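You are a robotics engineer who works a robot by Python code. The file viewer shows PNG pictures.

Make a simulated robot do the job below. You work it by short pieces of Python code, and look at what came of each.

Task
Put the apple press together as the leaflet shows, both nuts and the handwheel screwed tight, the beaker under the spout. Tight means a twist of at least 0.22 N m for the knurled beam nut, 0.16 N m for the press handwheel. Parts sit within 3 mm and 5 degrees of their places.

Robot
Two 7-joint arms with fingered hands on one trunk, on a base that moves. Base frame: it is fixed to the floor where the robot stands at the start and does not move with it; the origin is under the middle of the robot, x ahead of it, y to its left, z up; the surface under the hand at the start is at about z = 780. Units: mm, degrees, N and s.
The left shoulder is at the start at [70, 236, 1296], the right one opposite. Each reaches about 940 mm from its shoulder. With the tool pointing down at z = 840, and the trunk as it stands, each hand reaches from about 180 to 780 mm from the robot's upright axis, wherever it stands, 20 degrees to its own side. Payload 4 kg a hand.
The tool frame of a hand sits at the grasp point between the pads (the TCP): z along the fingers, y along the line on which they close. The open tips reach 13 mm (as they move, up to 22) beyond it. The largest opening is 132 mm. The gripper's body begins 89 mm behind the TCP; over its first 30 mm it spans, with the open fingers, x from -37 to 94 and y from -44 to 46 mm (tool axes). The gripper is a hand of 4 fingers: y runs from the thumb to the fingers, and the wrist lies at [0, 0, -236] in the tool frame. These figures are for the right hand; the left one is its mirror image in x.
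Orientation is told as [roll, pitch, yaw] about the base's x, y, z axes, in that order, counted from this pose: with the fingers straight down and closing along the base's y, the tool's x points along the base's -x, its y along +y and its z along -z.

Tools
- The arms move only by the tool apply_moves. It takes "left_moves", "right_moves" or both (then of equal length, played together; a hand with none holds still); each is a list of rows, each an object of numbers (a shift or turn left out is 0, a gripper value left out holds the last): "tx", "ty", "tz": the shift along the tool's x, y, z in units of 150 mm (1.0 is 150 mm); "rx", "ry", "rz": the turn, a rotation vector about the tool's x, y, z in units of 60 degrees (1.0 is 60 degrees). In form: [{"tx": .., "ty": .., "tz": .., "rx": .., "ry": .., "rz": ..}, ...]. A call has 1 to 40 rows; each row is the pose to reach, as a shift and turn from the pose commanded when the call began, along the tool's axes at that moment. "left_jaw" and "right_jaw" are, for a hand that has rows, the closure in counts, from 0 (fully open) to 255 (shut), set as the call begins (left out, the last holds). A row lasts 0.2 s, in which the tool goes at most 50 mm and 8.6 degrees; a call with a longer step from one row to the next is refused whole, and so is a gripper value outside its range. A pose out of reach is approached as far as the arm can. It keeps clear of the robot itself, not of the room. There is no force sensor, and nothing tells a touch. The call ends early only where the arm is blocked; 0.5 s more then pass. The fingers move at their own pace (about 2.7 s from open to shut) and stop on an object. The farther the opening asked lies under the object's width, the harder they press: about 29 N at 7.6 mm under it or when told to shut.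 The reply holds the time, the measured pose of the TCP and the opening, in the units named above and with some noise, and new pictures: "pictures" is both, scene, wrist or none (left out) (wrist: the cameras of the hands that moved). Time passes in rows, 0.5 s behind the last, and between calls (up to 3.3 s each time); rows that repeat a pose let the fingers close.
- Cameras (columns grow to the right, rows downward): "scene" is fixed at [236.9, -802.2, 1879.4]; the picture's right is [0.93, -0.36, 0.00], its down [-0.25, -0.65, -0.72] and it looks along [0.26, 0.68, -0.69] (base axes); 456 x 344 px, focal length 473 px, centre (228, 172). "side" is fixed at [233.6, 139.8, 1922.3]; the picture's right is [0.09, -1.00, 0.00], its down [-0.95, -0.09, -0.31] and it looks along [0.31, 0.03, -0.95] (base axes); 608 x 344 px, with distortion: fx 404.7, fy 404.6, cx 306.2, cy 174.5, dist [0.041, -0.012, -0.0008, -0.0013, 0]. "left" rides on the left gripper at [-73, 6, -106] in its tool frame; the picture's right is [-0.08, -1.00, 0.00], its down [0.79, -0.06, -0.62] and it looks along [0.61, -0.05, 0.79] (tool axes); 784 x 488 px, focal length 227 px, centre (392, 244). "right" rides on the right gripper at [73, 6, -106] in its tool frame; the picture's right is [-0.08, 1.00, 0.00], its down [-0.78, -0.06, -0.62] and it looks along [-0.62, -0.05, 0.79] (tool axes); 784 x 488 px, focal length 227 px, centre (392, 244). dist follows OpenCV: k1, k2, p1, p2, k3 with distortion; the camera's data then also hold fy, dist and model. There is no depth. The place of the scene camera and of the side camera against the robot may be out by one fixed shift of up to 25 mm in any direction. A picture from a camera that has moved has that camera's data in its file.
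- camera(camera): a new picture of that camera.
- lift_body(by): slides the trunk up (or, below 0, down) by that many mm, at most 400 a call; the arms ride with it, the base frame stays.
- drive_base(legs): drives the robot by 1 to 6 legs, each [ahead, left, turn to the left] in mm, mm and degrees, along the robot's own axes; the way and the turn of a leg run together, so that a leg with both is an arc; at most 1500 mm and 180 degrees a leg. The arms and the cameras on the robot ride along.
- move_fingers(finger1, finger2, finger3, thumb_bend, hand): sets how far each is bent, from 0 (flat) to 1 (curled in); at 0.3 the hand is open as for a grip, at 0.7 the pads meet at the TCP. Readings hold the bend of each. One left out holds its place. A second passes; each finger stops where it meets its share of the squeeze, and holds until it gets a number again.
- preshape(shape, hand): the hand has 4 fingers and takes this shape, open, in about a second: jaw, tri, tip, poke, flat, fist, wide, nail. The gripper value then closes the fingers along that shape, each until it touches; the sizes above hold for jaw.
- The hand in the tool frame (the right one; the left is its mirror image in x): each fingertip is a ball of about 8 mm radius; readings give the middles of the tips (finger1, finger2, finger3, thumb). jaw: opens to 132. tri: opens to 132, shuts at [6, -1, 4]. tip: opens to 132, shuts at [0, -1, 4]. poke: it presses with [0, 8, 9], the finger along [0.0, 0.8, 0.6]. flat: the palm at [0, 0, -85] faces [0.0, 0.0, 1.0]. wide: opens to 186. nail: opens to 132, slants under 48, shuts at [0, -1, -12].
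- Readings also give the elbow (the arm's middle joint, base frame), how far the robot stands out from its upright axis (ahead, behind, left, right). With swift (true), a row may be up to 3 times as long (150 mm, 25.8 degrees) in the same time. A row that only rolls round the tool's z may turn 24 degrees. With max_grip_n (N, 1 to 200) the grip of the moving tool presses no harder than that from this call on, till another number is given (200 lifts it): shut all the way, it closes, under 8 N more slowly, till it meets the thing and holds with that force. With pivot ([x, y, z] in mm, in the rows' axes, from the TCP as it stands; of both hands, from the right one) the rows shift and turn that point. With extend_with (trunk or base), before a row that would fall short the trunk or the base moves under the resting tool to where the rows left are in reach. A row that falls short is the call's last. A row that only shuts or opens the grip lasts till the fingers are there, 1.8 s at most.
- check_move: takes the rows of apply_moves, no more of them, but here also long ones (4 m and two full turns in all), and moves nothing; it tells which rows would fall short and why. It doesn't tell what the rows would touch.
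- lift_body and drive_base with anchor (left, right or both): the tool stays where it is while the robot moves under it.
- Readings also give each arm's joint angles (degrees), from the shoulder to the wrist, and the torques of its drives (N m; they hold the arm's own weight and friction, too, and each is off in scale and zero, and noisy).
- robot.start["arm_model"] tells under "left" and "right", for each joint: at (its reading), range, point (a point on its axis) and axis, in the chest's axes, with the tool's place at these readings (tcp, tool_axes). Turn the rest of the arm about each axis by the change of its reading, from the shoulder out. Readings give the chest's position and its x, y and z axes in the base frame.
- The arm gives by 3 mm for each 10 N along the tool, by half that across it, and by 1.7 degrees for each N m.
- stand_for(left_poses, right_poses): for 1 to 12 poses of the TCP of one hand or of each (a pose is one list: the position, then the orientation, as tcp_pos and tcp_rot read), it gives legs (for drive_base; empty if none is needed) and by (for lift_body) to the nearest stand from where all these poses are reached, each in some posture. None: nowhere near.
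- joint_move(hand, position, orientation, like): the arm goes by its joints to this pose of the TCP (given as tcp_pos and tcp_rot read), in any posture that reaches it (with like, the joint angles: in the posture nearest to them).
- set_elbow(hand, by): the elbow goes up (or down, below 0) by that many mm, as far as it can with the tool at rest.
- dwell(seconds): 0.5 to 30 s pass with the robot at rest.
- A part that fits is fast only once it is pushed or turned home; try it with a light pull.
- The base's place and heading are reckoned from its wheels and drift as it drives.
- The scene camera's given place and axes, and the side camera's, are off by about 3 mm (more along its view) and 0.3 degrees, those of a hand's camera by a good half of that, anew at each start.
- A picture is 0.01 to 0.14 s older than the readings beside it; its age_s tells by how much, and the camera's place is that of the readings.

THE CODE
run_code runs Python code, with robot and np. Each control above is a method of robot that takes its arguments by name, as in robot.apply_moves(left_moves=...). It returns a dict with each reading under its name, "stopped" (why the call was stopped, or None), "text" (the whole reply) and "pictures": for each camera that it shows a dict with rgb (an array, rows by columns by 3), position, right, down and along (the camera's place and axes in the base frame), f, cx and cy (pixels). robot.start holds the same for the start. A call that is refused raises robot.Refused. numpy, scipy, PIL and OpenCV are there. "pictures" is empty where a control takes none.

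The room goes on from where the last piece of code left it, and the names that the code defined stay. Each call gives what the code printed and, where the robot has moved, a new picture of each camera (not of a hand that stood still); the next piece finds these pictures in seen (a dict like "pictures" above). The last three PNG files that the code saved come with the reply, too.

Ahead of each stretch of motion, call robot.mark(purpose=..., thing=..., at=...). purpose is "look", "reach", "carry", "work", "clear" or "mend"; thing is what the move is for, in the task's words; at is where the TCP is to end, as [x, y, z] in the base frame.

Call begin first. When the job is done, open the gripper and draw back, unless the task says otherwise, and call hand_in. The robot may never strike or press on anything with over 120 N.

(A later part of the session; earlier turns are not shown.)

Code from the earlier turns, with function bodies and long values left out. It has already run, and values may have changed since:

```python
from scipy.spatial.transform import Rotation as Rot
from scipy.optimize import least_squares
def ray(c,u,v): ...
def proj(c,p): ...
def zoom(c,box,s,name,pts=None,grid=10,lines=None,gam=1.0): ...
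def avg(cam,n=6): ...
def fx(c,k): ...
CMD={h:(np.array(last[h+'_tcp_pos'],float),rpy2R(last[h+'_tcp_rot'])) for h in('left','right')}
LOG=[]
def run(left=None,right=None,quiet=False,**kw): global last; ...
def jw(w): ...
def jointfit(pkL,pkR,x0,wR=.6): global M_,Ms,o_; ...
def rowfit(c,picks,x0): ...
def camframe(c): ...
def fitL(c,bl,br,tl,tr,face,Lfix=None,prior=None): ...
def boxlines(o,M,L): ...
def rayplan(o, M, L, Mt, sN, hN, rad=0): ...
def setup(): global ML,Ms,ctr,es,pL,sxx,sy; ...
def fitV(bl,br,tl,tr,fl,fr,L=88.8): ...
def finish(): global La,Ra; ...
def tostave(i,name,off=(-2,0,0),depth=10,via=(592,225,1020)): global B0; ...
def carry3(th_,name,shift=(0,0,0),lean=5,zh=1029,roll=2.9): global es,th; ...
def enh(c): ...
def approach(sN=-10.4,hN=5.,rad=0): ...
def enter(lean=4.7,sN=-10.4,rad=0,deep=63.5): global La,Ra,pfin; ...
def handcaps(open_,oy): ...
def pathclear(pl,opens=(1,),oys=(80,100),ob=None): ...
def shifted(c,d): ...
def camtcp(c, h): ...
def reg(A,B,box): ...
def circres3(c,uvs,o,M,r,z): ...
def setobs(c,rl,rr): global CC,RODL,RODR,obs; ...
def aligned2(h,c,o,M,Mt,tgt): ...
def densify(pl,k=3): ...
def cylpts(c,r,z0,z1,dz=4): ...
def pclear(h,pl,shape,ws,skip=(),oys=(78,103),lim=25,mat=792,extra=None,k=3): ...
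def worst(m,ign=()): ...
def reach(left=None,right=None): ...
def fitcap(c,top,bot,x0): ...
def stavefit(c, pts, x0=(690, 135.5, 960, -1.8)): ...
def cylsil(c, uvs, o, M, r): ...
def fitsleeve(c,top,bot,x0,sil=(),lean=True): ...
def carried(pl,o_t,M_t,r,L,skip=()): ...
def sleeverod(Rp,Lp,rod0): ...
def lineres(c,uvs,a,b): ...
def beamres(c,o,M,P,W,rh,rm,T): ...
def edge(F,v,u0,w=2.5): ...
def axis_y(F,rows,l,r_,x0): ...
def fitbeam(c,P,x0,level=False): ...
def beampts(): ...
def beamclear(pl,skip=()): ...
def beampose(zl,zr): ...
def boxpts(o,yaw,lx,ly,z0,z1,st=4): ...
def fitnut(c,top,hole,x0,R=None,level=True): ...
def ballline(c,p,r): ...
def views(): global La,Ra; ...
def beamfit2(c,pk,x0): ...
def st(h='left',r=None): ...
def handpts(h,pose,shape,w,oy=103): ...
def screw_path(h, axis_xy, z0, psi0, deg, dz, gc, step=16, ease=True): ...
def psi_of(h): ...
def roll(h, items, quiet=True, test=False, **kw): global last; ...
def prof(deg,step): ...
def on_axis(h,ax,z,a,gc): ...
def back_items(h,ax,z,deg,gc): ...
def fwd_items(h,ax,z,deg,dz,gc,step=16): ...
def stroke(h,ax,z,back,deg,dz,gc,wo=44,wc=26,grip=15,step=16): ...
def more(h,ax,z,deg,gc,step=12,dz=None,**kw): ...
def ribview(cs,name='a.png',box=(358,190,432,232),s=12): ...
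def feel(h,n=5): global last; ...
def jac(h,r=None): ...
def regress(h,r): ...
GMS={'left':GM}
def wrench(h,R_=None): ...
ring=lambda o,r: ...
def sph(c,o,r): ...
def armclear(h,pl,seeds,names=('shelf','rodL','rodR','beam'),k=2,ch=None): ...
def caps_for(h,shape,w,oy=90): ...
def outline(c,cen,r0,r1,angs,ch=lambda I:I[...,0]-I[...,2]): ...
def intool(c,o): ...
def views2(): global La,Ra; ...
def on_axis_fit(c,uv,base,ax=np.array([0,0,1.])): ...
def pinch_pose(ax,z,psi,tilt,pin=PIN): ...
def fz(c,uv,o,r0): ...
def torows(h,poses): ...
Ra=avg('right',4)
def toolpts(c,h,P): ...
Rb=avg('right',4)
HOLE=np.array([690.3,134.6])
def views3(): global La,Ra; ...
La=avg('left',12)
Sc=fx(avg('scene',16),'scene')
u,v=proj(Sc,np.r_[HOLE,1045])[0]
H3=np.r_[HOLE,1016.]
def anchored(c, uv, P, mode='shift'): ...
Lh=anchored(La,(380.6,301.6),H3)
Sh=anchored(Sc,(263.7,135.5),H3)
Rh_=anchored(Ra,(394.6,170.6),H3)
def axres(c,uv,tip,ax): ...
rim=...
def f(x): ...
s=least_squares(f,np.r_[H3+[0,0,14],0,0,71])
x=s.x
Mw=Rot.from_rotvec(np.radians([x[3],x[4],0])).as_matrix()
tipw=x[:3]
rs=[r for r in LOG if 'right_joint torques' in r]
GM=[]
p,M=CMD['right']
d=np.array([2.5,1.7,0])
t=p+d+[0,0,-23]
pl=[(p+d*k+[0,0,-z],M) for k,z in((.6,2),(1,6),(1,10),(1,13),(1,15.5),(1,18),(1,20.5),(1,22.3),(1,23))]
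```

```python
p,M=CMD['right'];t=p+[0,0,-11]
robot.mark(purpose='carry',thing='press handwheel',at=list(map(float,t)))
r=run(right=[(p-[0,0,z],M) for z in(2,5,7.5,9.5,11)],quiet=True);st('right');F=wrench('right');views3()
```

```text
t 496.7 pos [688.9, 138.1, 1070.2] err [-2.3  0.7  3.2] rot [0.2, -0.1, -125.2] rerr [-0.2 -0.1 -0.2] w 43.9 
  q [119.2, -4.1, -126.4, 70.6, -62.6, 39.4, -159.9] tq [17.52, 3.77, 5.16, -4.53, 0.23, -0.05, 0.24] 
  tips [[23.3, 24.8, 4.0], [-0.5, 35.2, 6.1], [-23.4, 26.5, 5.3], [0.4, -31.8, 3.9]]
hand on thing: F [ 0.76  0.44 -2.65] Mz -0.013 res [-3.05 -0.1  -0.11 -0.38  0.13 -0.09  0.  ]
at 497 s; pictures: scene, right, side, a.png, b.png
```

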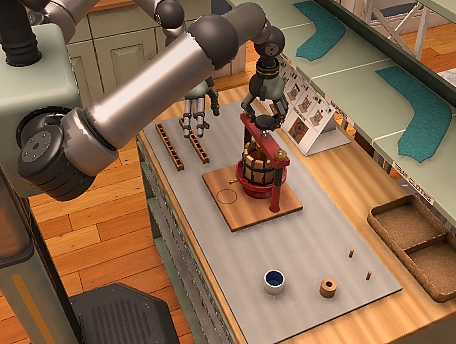

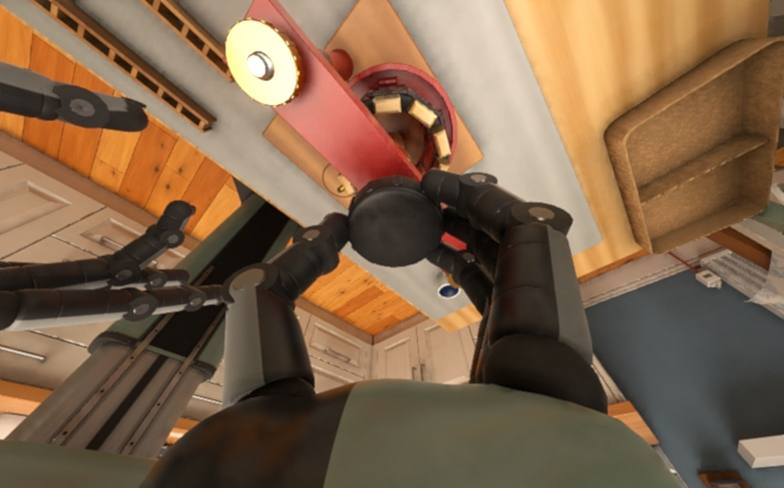

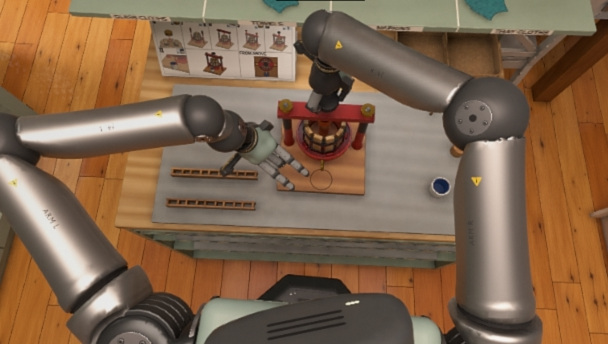

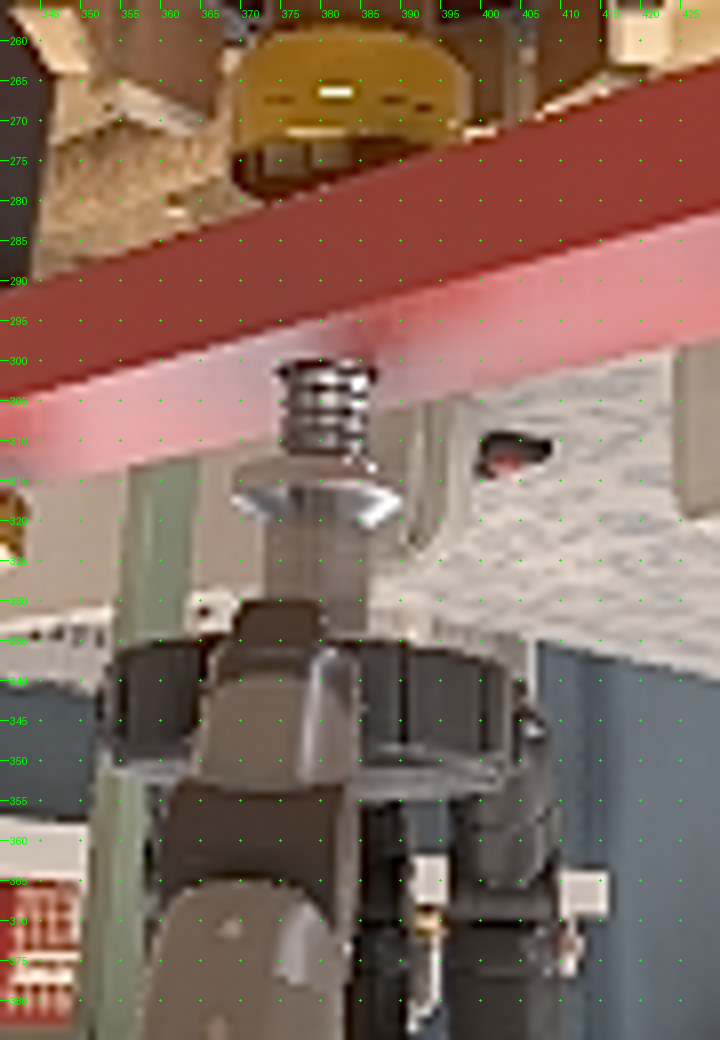

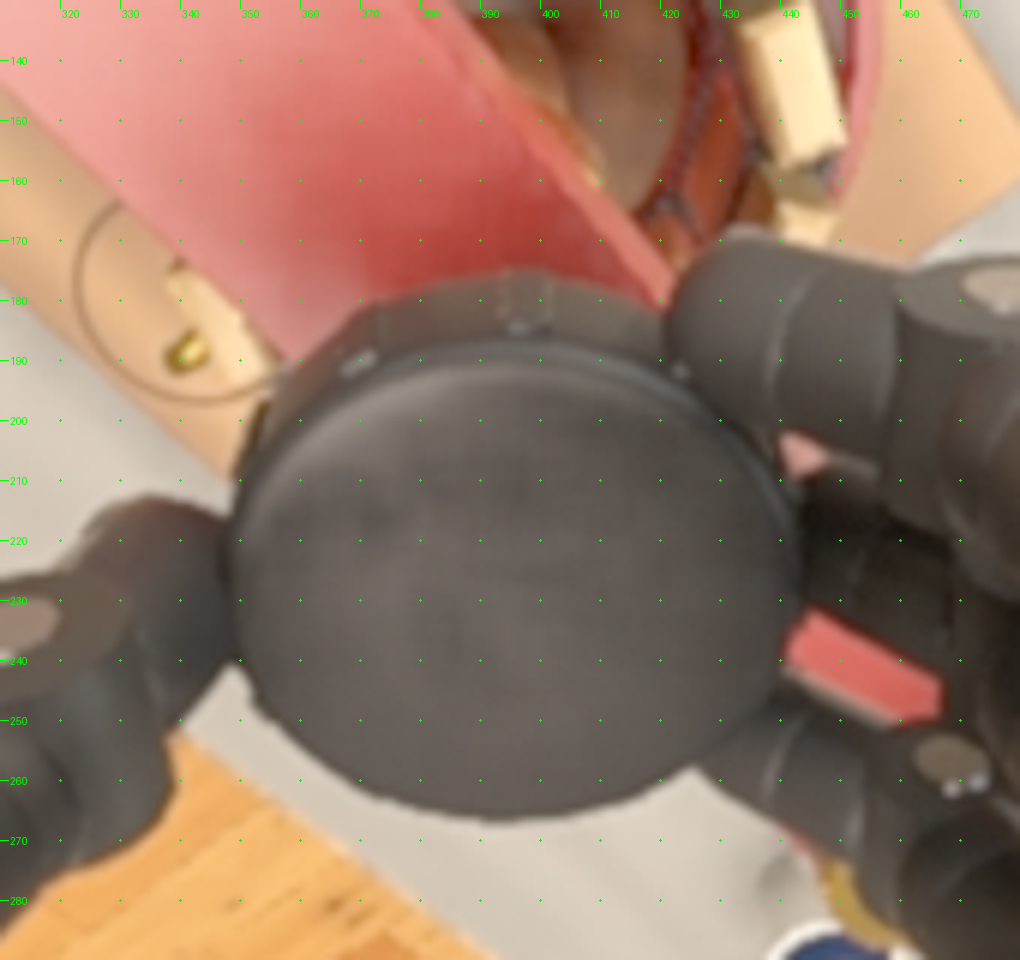

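```python
GW=np.array([-0.7,1.9]);p,M=CMD['right'];AXW=(p+M@np.r_[GW,0])[:2];print(AXW,p)
def moreW(deg,pitch=3.0,dz0=0,step=12,**kw):
    z=CMD['right'][0][2];A=prof(deg,step) if deg>step/2 else [deg]
    r=roll('right',[(on_axis('right',AXW,z+dz0*min(1,a/20)-pitch*a/360,a,GW),a) for a in A],**kw);st('right');return wrench('right')
robot.mark(purpose='work',thing='press handwheel',at=[float(AXW[0]),float(AXW[1]),1066.])
L0=La
F=moreW(120,step=10);views3()
```

```text
[692.32 135.78] [ 691.16  137.45 1067.  ]
t 499.7 pos [692.7, 133.6, 1068.0] err [-1.6 -2.4  2. ] rot [0.2, 0.4, 114.6] rerr [-0.4  0.  -0.4] w 43.9 
  q [114.7, -2.9, -119.3, 66.5, -72.1, 34.2, -46.2] tq [16.31, -0.01, 5.45, -2.03, 0.44, 0.52, 0.25] 
  tips [[23.3, 24.8, 4.0], [-1.0, 33.9, 5.3], [-24.0, 26.7, 3.9], [0.4, -31.8, 3.9]]
hand on thing: F [-2.19  2.6  -6.19] Mz 0.011 res [ 0.29 -3.23  0.13  3.93  0.39  0.44  0.01]
at 500 s; pictures: scene, right, side, a.png, b.png
```

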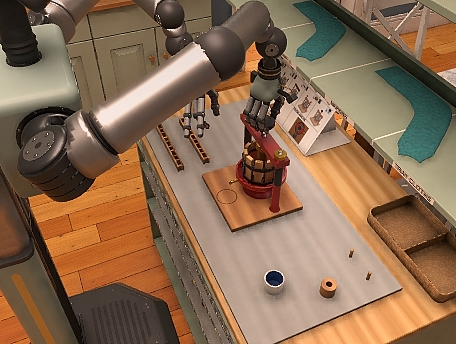

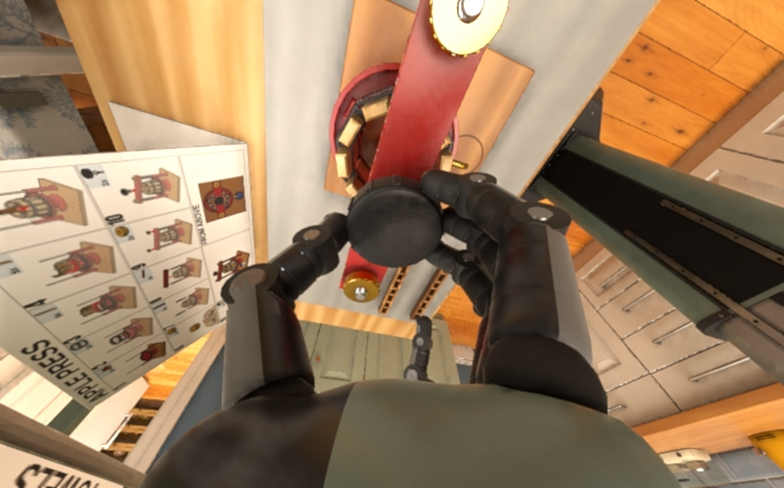

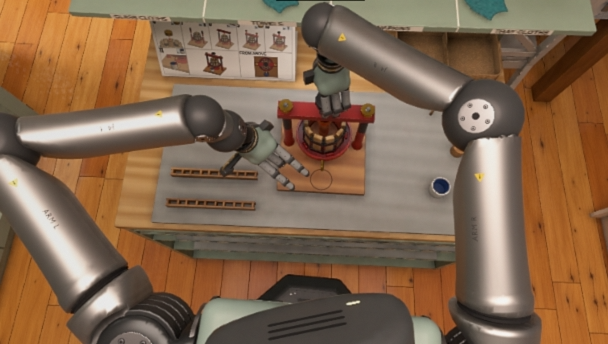

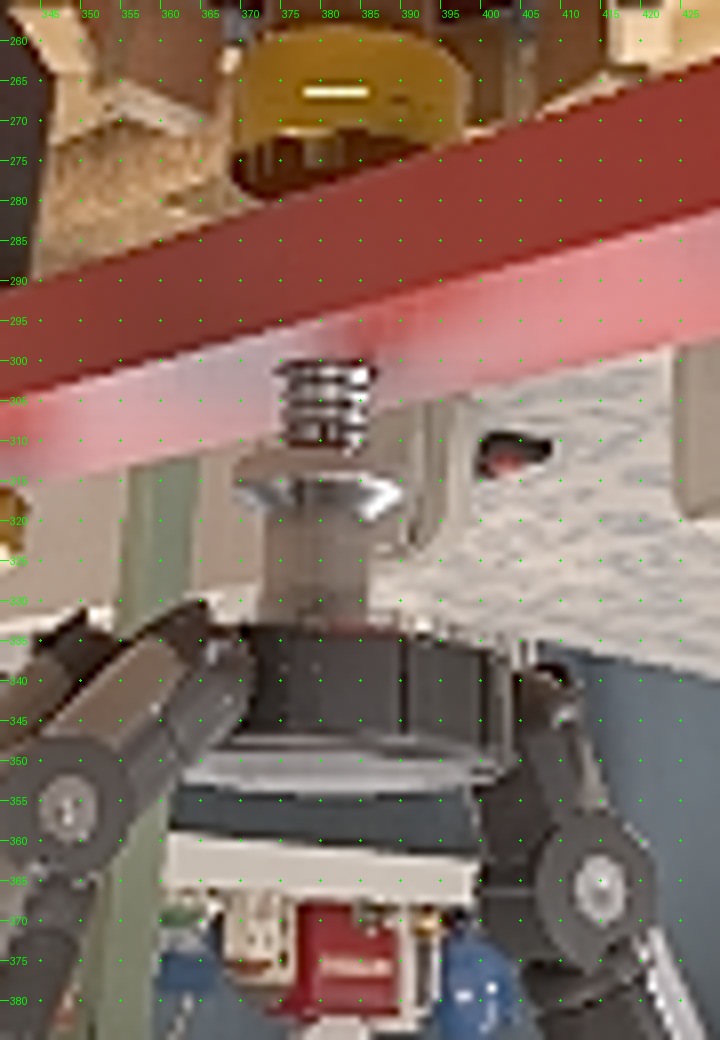

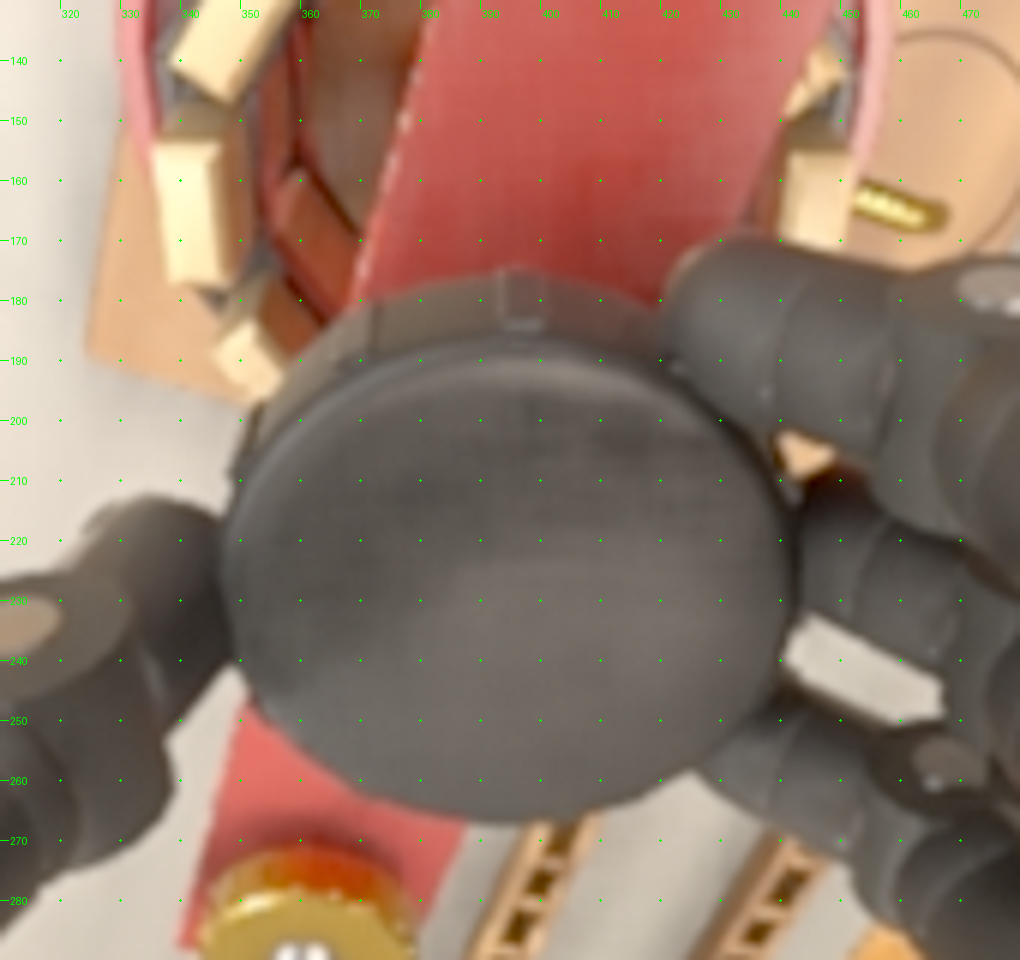

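```python
AXW=AXW+[0.25,-0.3]
it=[(on_axis('right',AXW,1066,a,GW),a) for a in prof(216,14)];print(roll('right',it,test=True)[:200])
F=moreW(216,dz0=0.8,step=14);views3()
```

```text
every row is in reach
right fingertips at the last pose, as now bent (base frame): [[718.0, 155.0, 1062.0], [723.0, 130.0, 1061.0], [711.0, 109.0, 1062.0], [658.0, 143.0, 1063.0]]
t 503.4 pos [688.8, 136.5, 1066.6] err [-2.  -0.   1.6] rot [0.0, 0.0, -101.2] rerr [ 0.   0.  -0.2] w 43.8 
  q [112.3, -1.6, -114.3, 66.2, -76.2, 30.1, 167.8] tq [17.75, 1.61, 5.26, -3.41, -0.16, -0.03, 0.33] 
  tips [[23.3, 24.8, 4.0], [-1.0, 33.9, 5.3], [-24.0, 26.7, 3.9], [0.4, -31.8, 3.9]]
hand on thing: F [-0.55 -0.61 -6.07] Mz -0.081 res [-1.78 -0.68 -1.35  2.23 -0.29 -0.07  0.09]
at 503 s; pictures: scene, right, side, a.png, b.png
```

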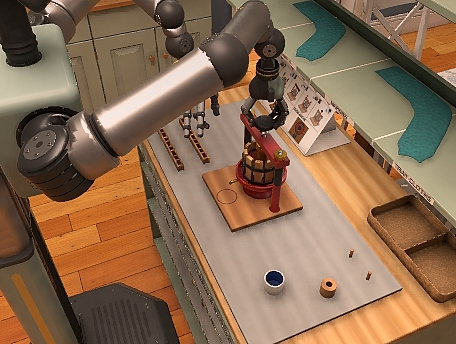

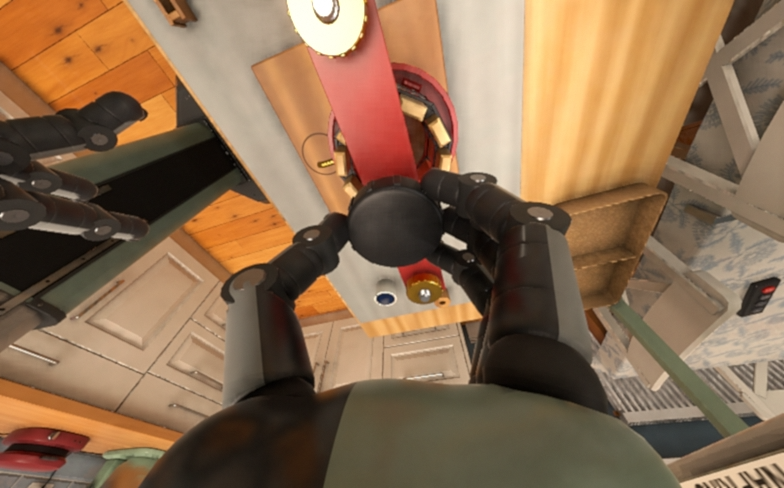

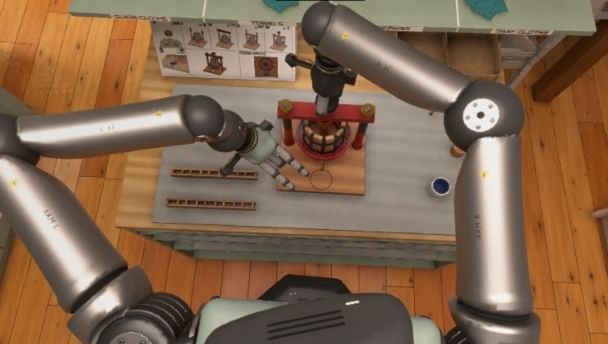

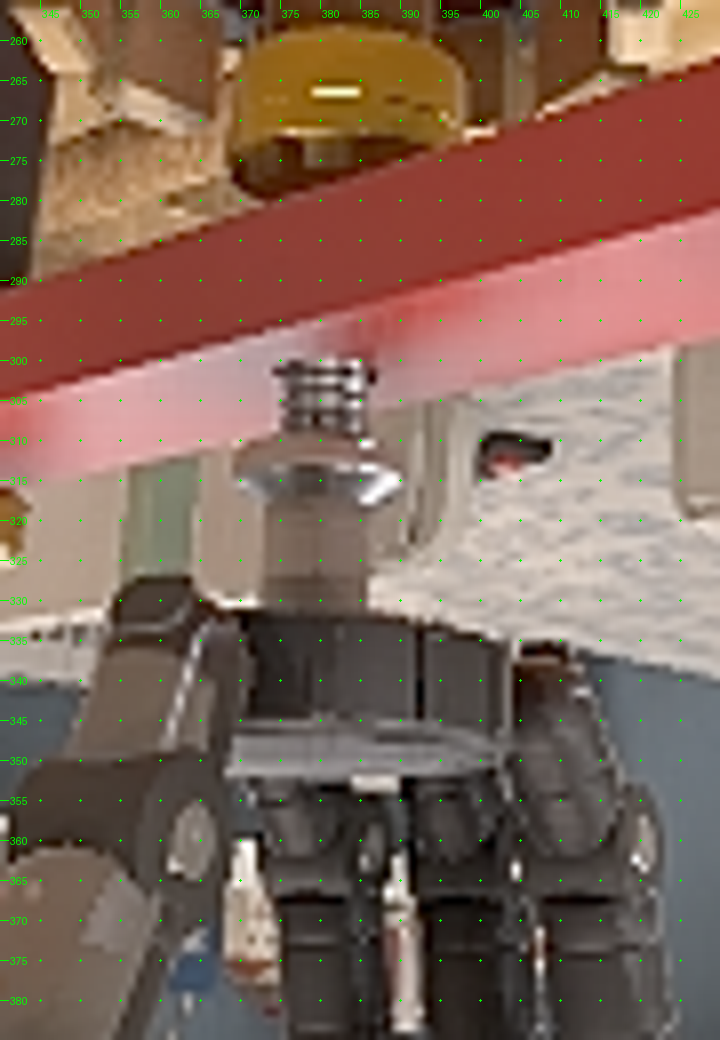

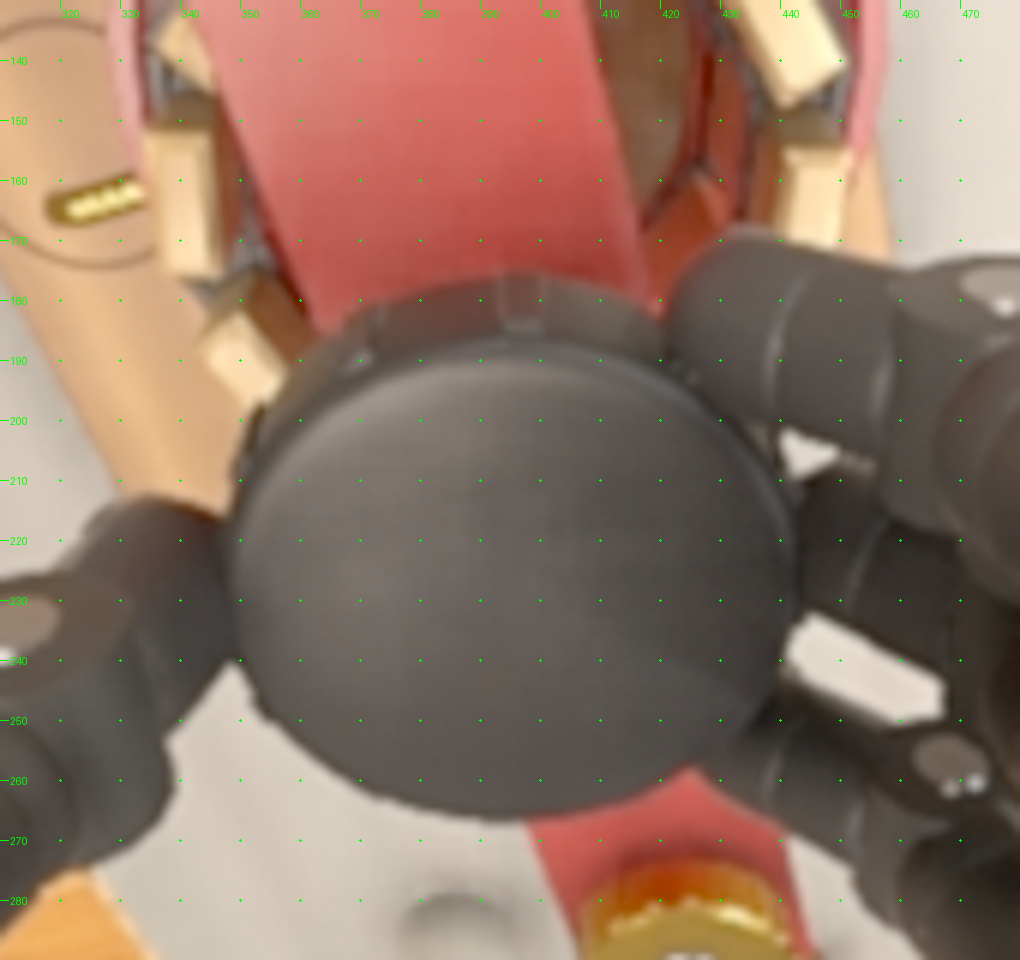

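```python
def strokeW(z,back,deg,grip=18,wc=40,step=16):
    h='right'
    it=back_items(h,AXW,z,back,GW);t=roll(h,it,test=True)
    if not t.startswith('every'): print(t[:500]);return
    r=roll(h,it,right_jaw=jw(75));st(h);wrench(h);globals()['Rb']=avg(h,2)
    if r['stopped']: return
    it=fwd_items(h,AXW,z,deg,-3.0*deg/360,GW,step);t=roll(h,it,test=True)
    if not t.startswith('every'): print(t[:500]);return
    r=roll(h,it,max_grip_n=grip,right_jaw=jw(wc));st(h);return wrench(h)
robot.mark(purpose='work',thing='press handwheel',at=[float(AXW[0]),float(AXW[1]),1062.5])
F=strokeW(1065.3,338,338);views3();zoom(Rb,(310,130,480,290),6,'c.png',grid=10,gam=.6)
```

```text
t 509.3 pos [690.6, 137.4, 1066.3] err [-0.8  0.3  1. ] rot [0.4, -0.3, -122.9] rerr [-0.5 -0.2  0.1] w 75.9 
  q [123.5, -6.8, -134.8, 73.4, -50.8, 44.6, -154.4] tq [17.99, 4.35, 3.71, -4.88, 0.1, 0.06, 0.28] 
  tips [[23.9, 44.7, 4.9], [0.0, 45.4, 4.9], [-22.5, 44.5, 4.7], [0.3, -46.6, 4.9]]
hand on thing: F [ 0.7   0.04 -1.57] Mz -0.058 res [-4.35  0.38 -0.51 -1.49  0.01  0.02  0.04]
t 515.3 pos [688.9, 137.1, 1064.3] err [-1.9  0.6  1.8] rot [0.1, 0.0, -101.0] rerr [-0.  -0.1 -0. ] w 43.6 
  q [112.7, -2.1, -116.0, 66.3, -74.5, 31.2, 168.6] tq [18.36, 2.19, 5.74, -3.52, 0.34, 0.25, 0.2] 
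  tips [[23.1, 23.7, 4.3], [0.3, 35.0, 6.0], [-22.8, 27.0, 5.5], [0.3, -30.7, 3.2]]
hand on thing: F [-0.56  0.67 -4.26] Mz 0.043 res [-1.35 -0.23 -0.73  1.87  0.21  0.2  -0.04]
at 515 s; pictures: scene, right, side, a.png, b.png, c.png
```

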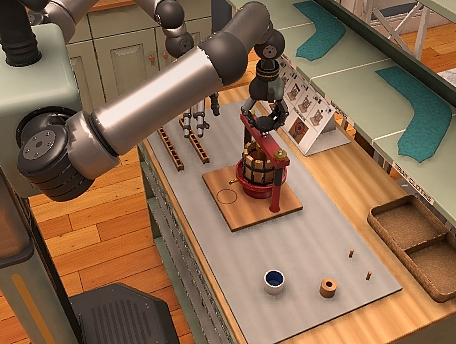

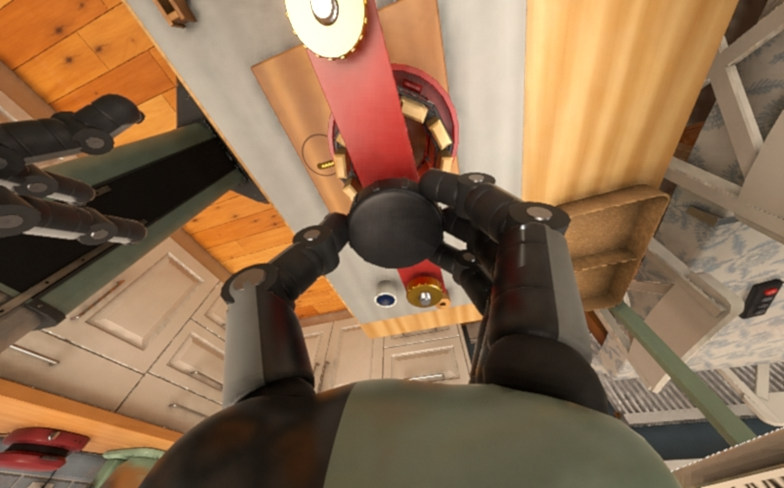

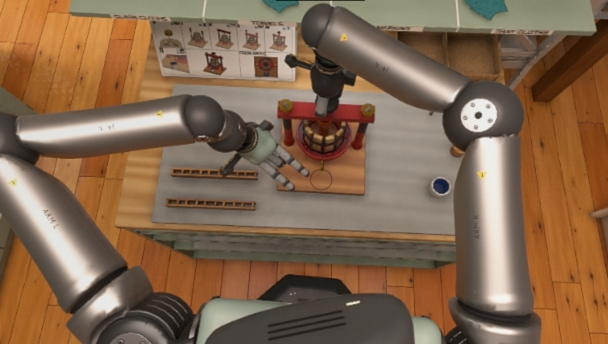

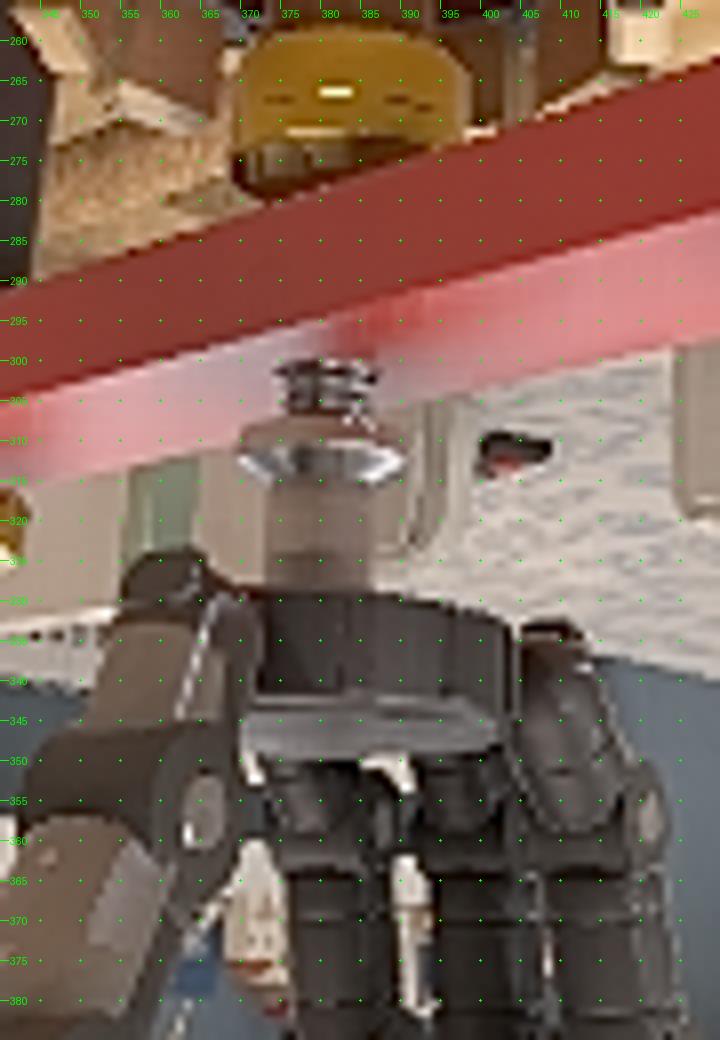

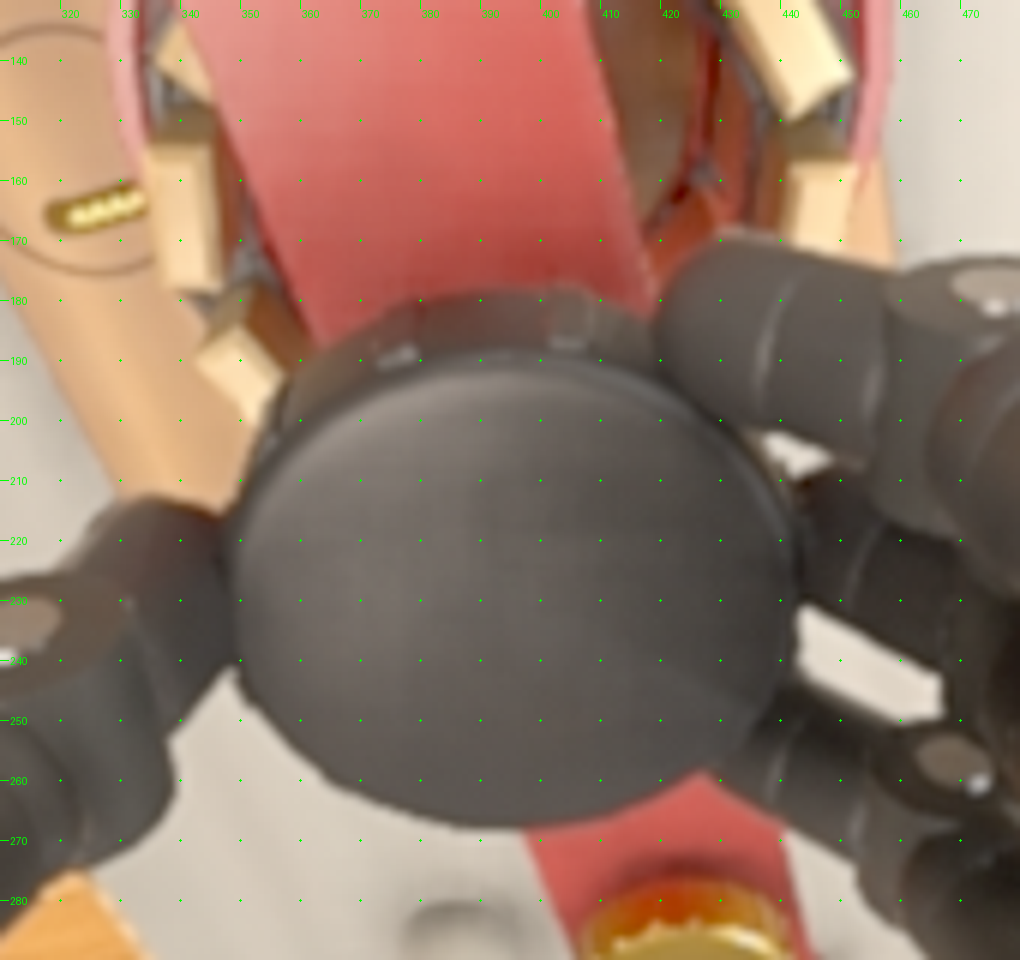

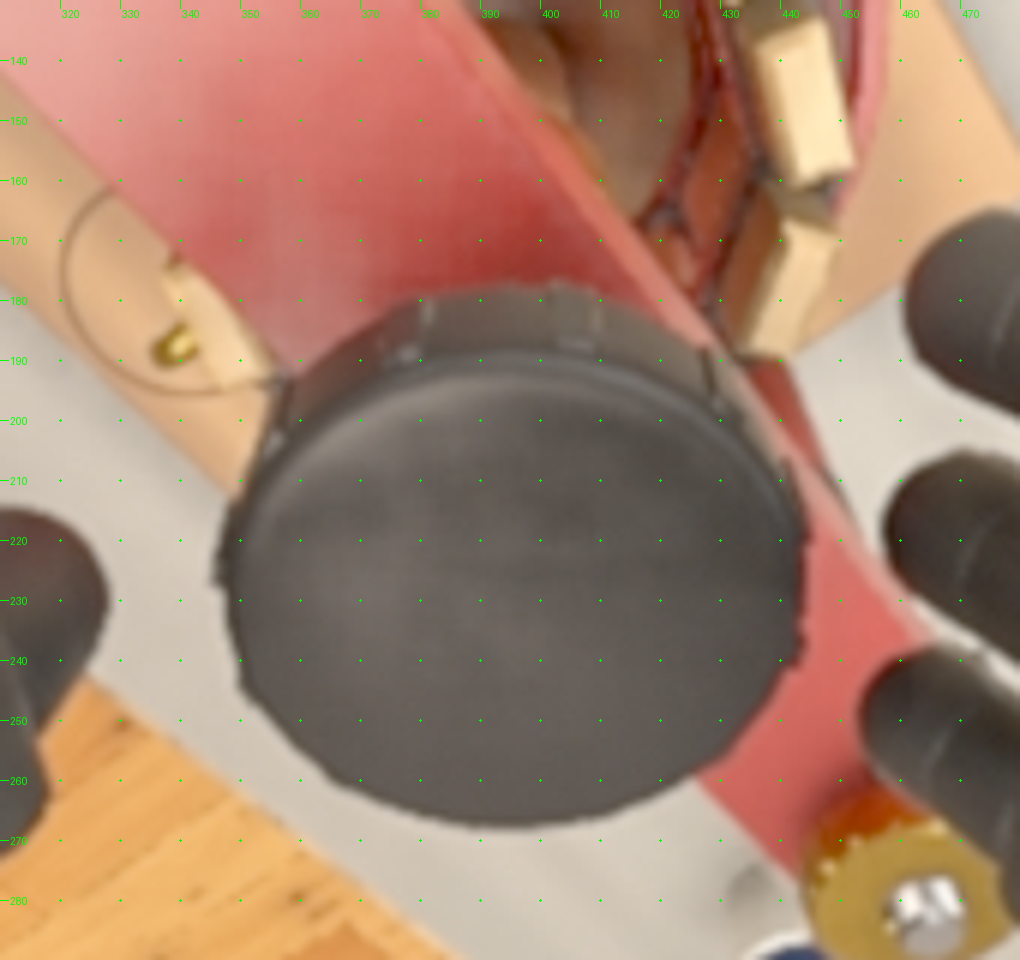

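```python
robot.mark(purpose='work',thing='press handwheel',at=[float(AXW[0]),float(AXW[1]),1057.4])
F=strokeW(1063.0,342,342)
if F is not None and np.hypot(*F[:2])<6 and F[3]>-0.15:
    F=strokeW(1060.2,342,342)
views3();zoom(La,(355,250,410,345),11,'c.png',grid=5,gam=.7)
```

```text
t 520.4 pos [689.7, 137.7, 1063.0] err [-1.5  0.7  0. ] rot [0.3, 0.0, -119.0] rerr [-0.1 -0.3  0. ] w 75.5 
  q [124.3, -7.1, -136.8, 74.7, -47.1, 44.8, -156.0] tq [17.69, 3.59, 3.73, -5.34, 0.12, 0.12, 0.21] 
  tips [[23.5, 44.5, 5.0], [-0.9, 45.1, 5.5], [-22.3, 45.1, 5.1], [0.1, -46.5, 5.1]]
hand on thing: F [ 0.55  0.19 -1.78] Mz 0.007 res [-5.44 -0.17 -0.34 -1.94  0.02  0.08 -0.02]
t 526.5 pos [689.2, 138.3, 1061.5] err [-1.6  1.8  1.3] rot [0.0, -0.3, -101.0] rerr [-0.3  0.1 -0. ] w 43.4 
  q [111.1, -1.9, -113.7, 65.2, -76.8, 29.0, 167.2] tq [20.37, 1.26, 6.55, -3.09, 0.55, -0.04, 0.28] 
  tips [[23.4, 24.4, 4.1], [0.0, 35.9, 5.8], [-23.7, 26.8, 5.9], [0.2, -32.3, 3.4]]
hand on thing: F [ 0.26  1.5  -3.23] Mz -0.023 res [ 0.95 -0.9  -0.08  2.49  0.43 -0.08  0.04]
t 531.8 pos [688.7, 138.4, 1061.2] err [-2.5  1.4  1. ] rot [0.3, -0.4, -119.1] rerr [-0.5 -0.1 -0.1] w 75.0 
  q [123.0, -6.6, -135.0, 74.1, -50.1, 43.7, -157.7] tq [17.8, 4.17, 4.17, -4.7, 0.04, -0.04, 0.29] 
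  tips [[23.3, 46.0, 6.4], [-0.1, 46.3, 4.9], [-22.5, 45.2, 5.3], [0.4, -47.5, 4.2]]
hand on thing: F [ 0.94  0.05 -2.06] Mz -0.071 res [-4.93  0.33 -0.15 -1.44 -0.05 -0.08  0.05]
t 537.9 pos [689.3, 136.0, 1058.0] err [-1.5 -0.5  0.6] rot [0.2, -0.2, -101.0] rerr [-0.2 -0.2  0. ] w 44.5 
  q [111.8, -2.0, -115.6, 66.5, -74.6, 29.9, 168.6] tq [19.56, 2.19, 6.52, -2.88, 0.66, 0.03, 0.25] 
  tips [[22.6, 24.5, 4.3], [-0.4, 34.4, 4.7], [-22.5, 27.2, 3.7], [0.2, -32.2, 2.7]]
hand on thing: F [ 0.39  1.61 -3.64] Mz 0.001 res [-0.17 -0.21 -0.03  2.34  0.54 -0.01  0.01]
at 538 s; pictures: scene, right, side, a.png, b.png, c.png
```

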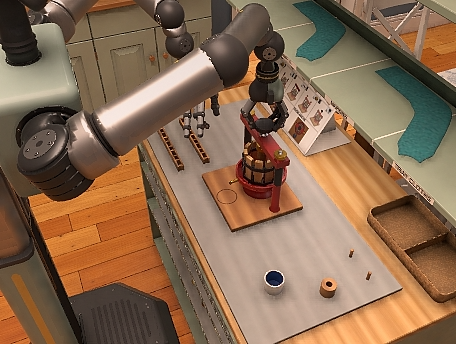

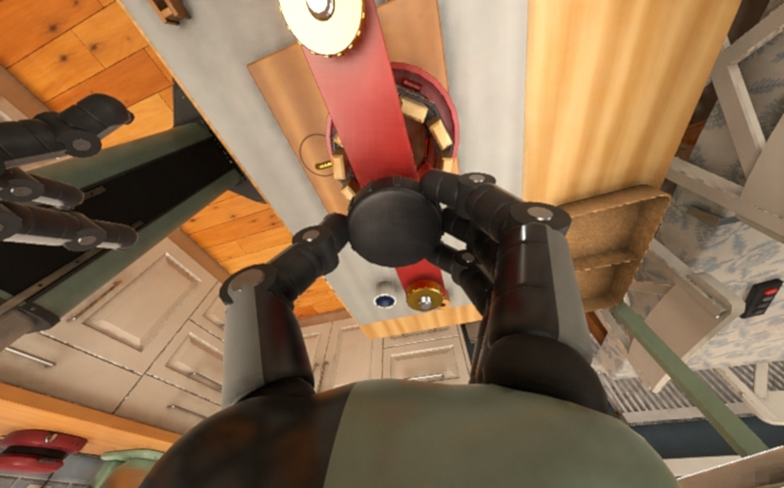

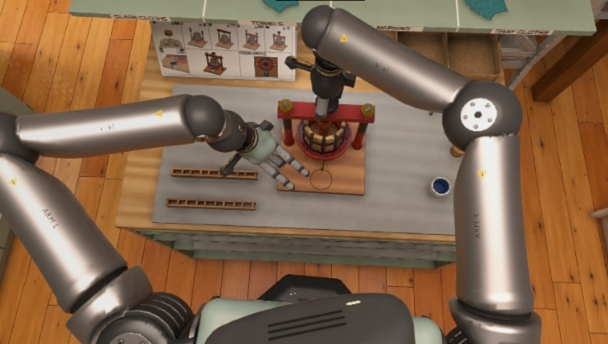

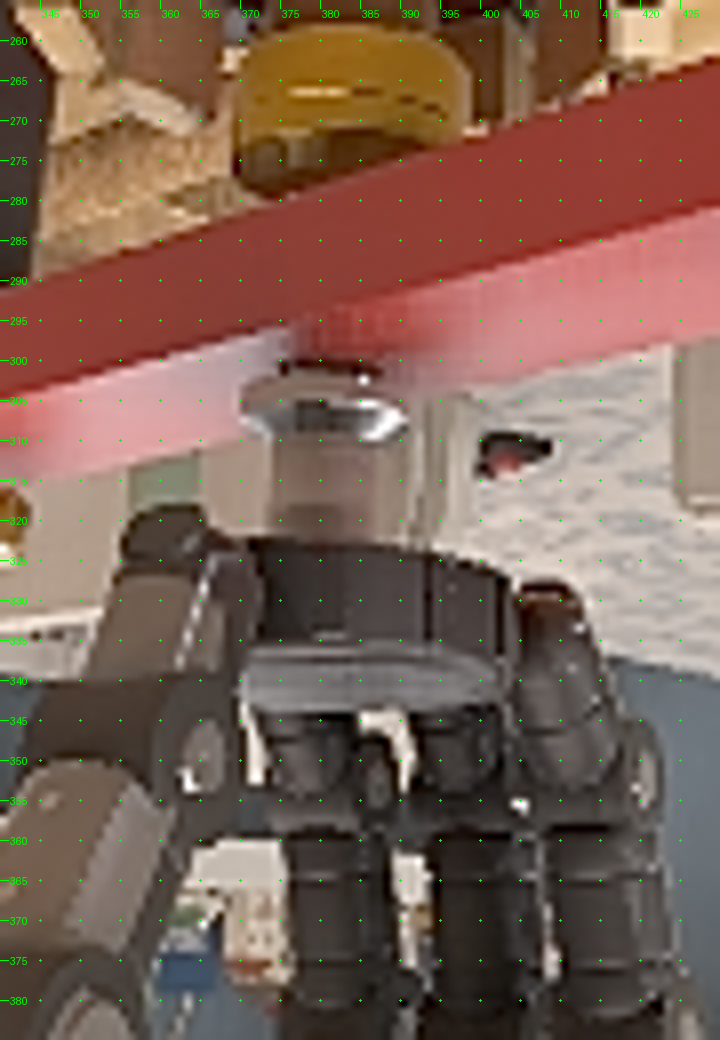

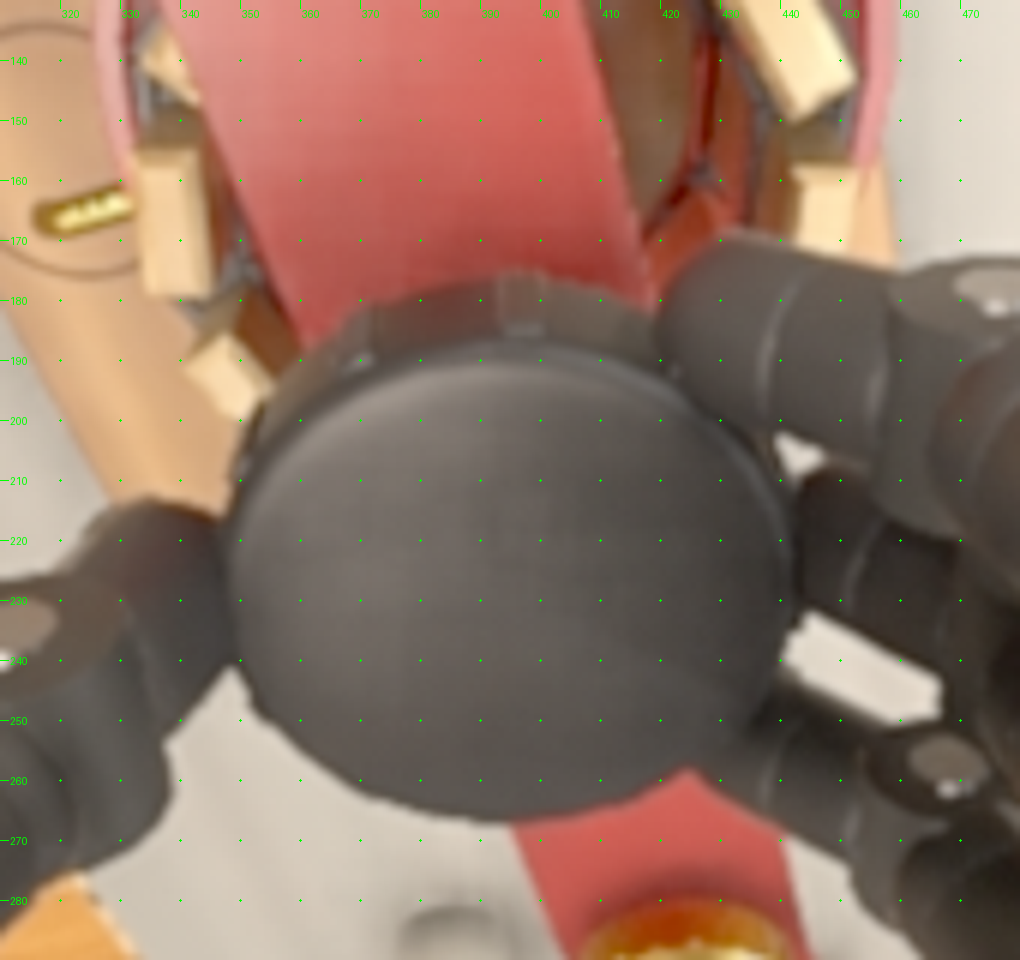

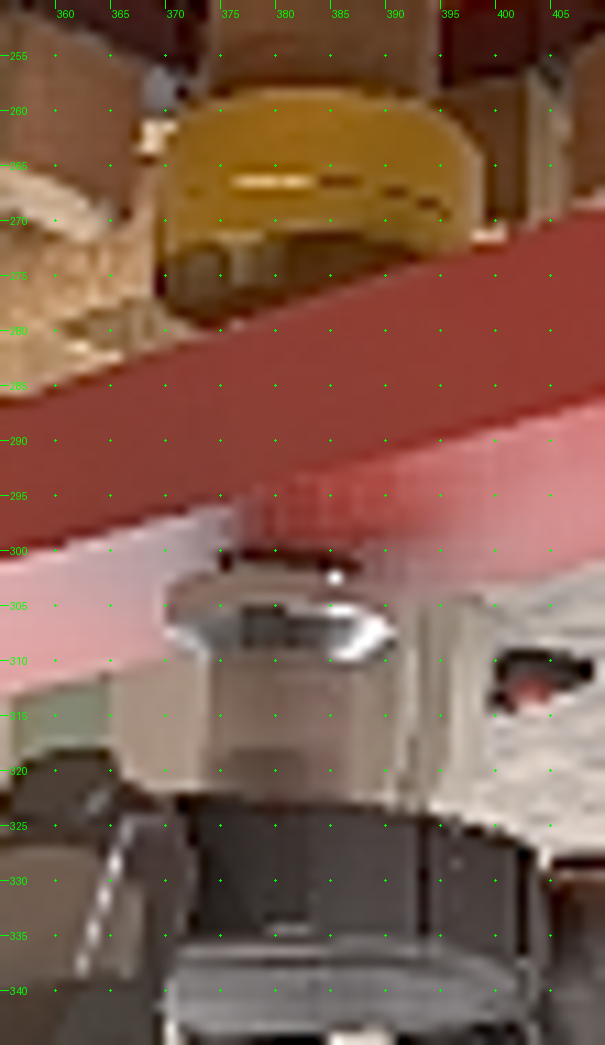

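```python
robot.mark(purpose='work',thing='press handwheel',at=[float(AXW[0]),float(AXW[1]),1054.5])
F=strokeW(1057.3,342,342,grip=11)
views3();zoom(Rb,(310,130,480,290),6,'c.png',grid=10,gam=.6)
```

```text
t 543.0 pos [689.3, 139.3, 1057.7] err [-1.9  2.3  0.4] rot [0.3, -0.3, -118.8] rerr [-0.4 -0.1  0.2] w 74.1 
  q [123.4, -7.3, -136.4, 74.3, -47.9, 44.2, -156.5] tq [18.61, 4.75, 4.3, -5.29, 0.0, -0.06, 0.29] 
  tips [[22.1, 45.6, 4.9], [0.0, 44.7, 5.1], [-22.8, 44.7, 4.9], [0.1, -46.9, 4.8]]
hand on thing: F [ 1.03 -0.12 -0.05] Mz -0.072 res [-4.47  0.97  0.18 -1.98 -0.09 -0.1   0.05]
t 548.9 pos [689.5, 138.4, 1056.3] err [-1.3  1.9  1.8] rot [0.1, -0.2, -101.1] rerr [-0.2 -0.1 -0.1] w 44.2 
  q [110.8, -1.8, -114.0, 65.6, -76.2, 28.9, 167.8] tq [17.88, 1.07, 6.93, -2.91, 0.79, 0.11, 0.2] 
  tips [[23.6, 24.9, 4.2], [0.2, 35.0, 5.9], [-23.7, 28.3, 4.6], [-0.6, -30.9, 3.3]]
hand on thing: F [ 0.15  2.34 -5.21] Mz 0.050 res [-1.71 -1.12  0.28  2.45  0.67  0.06 -0.04]
at 549 s; pictures: scene, side, a.png, b.png, c.png
```

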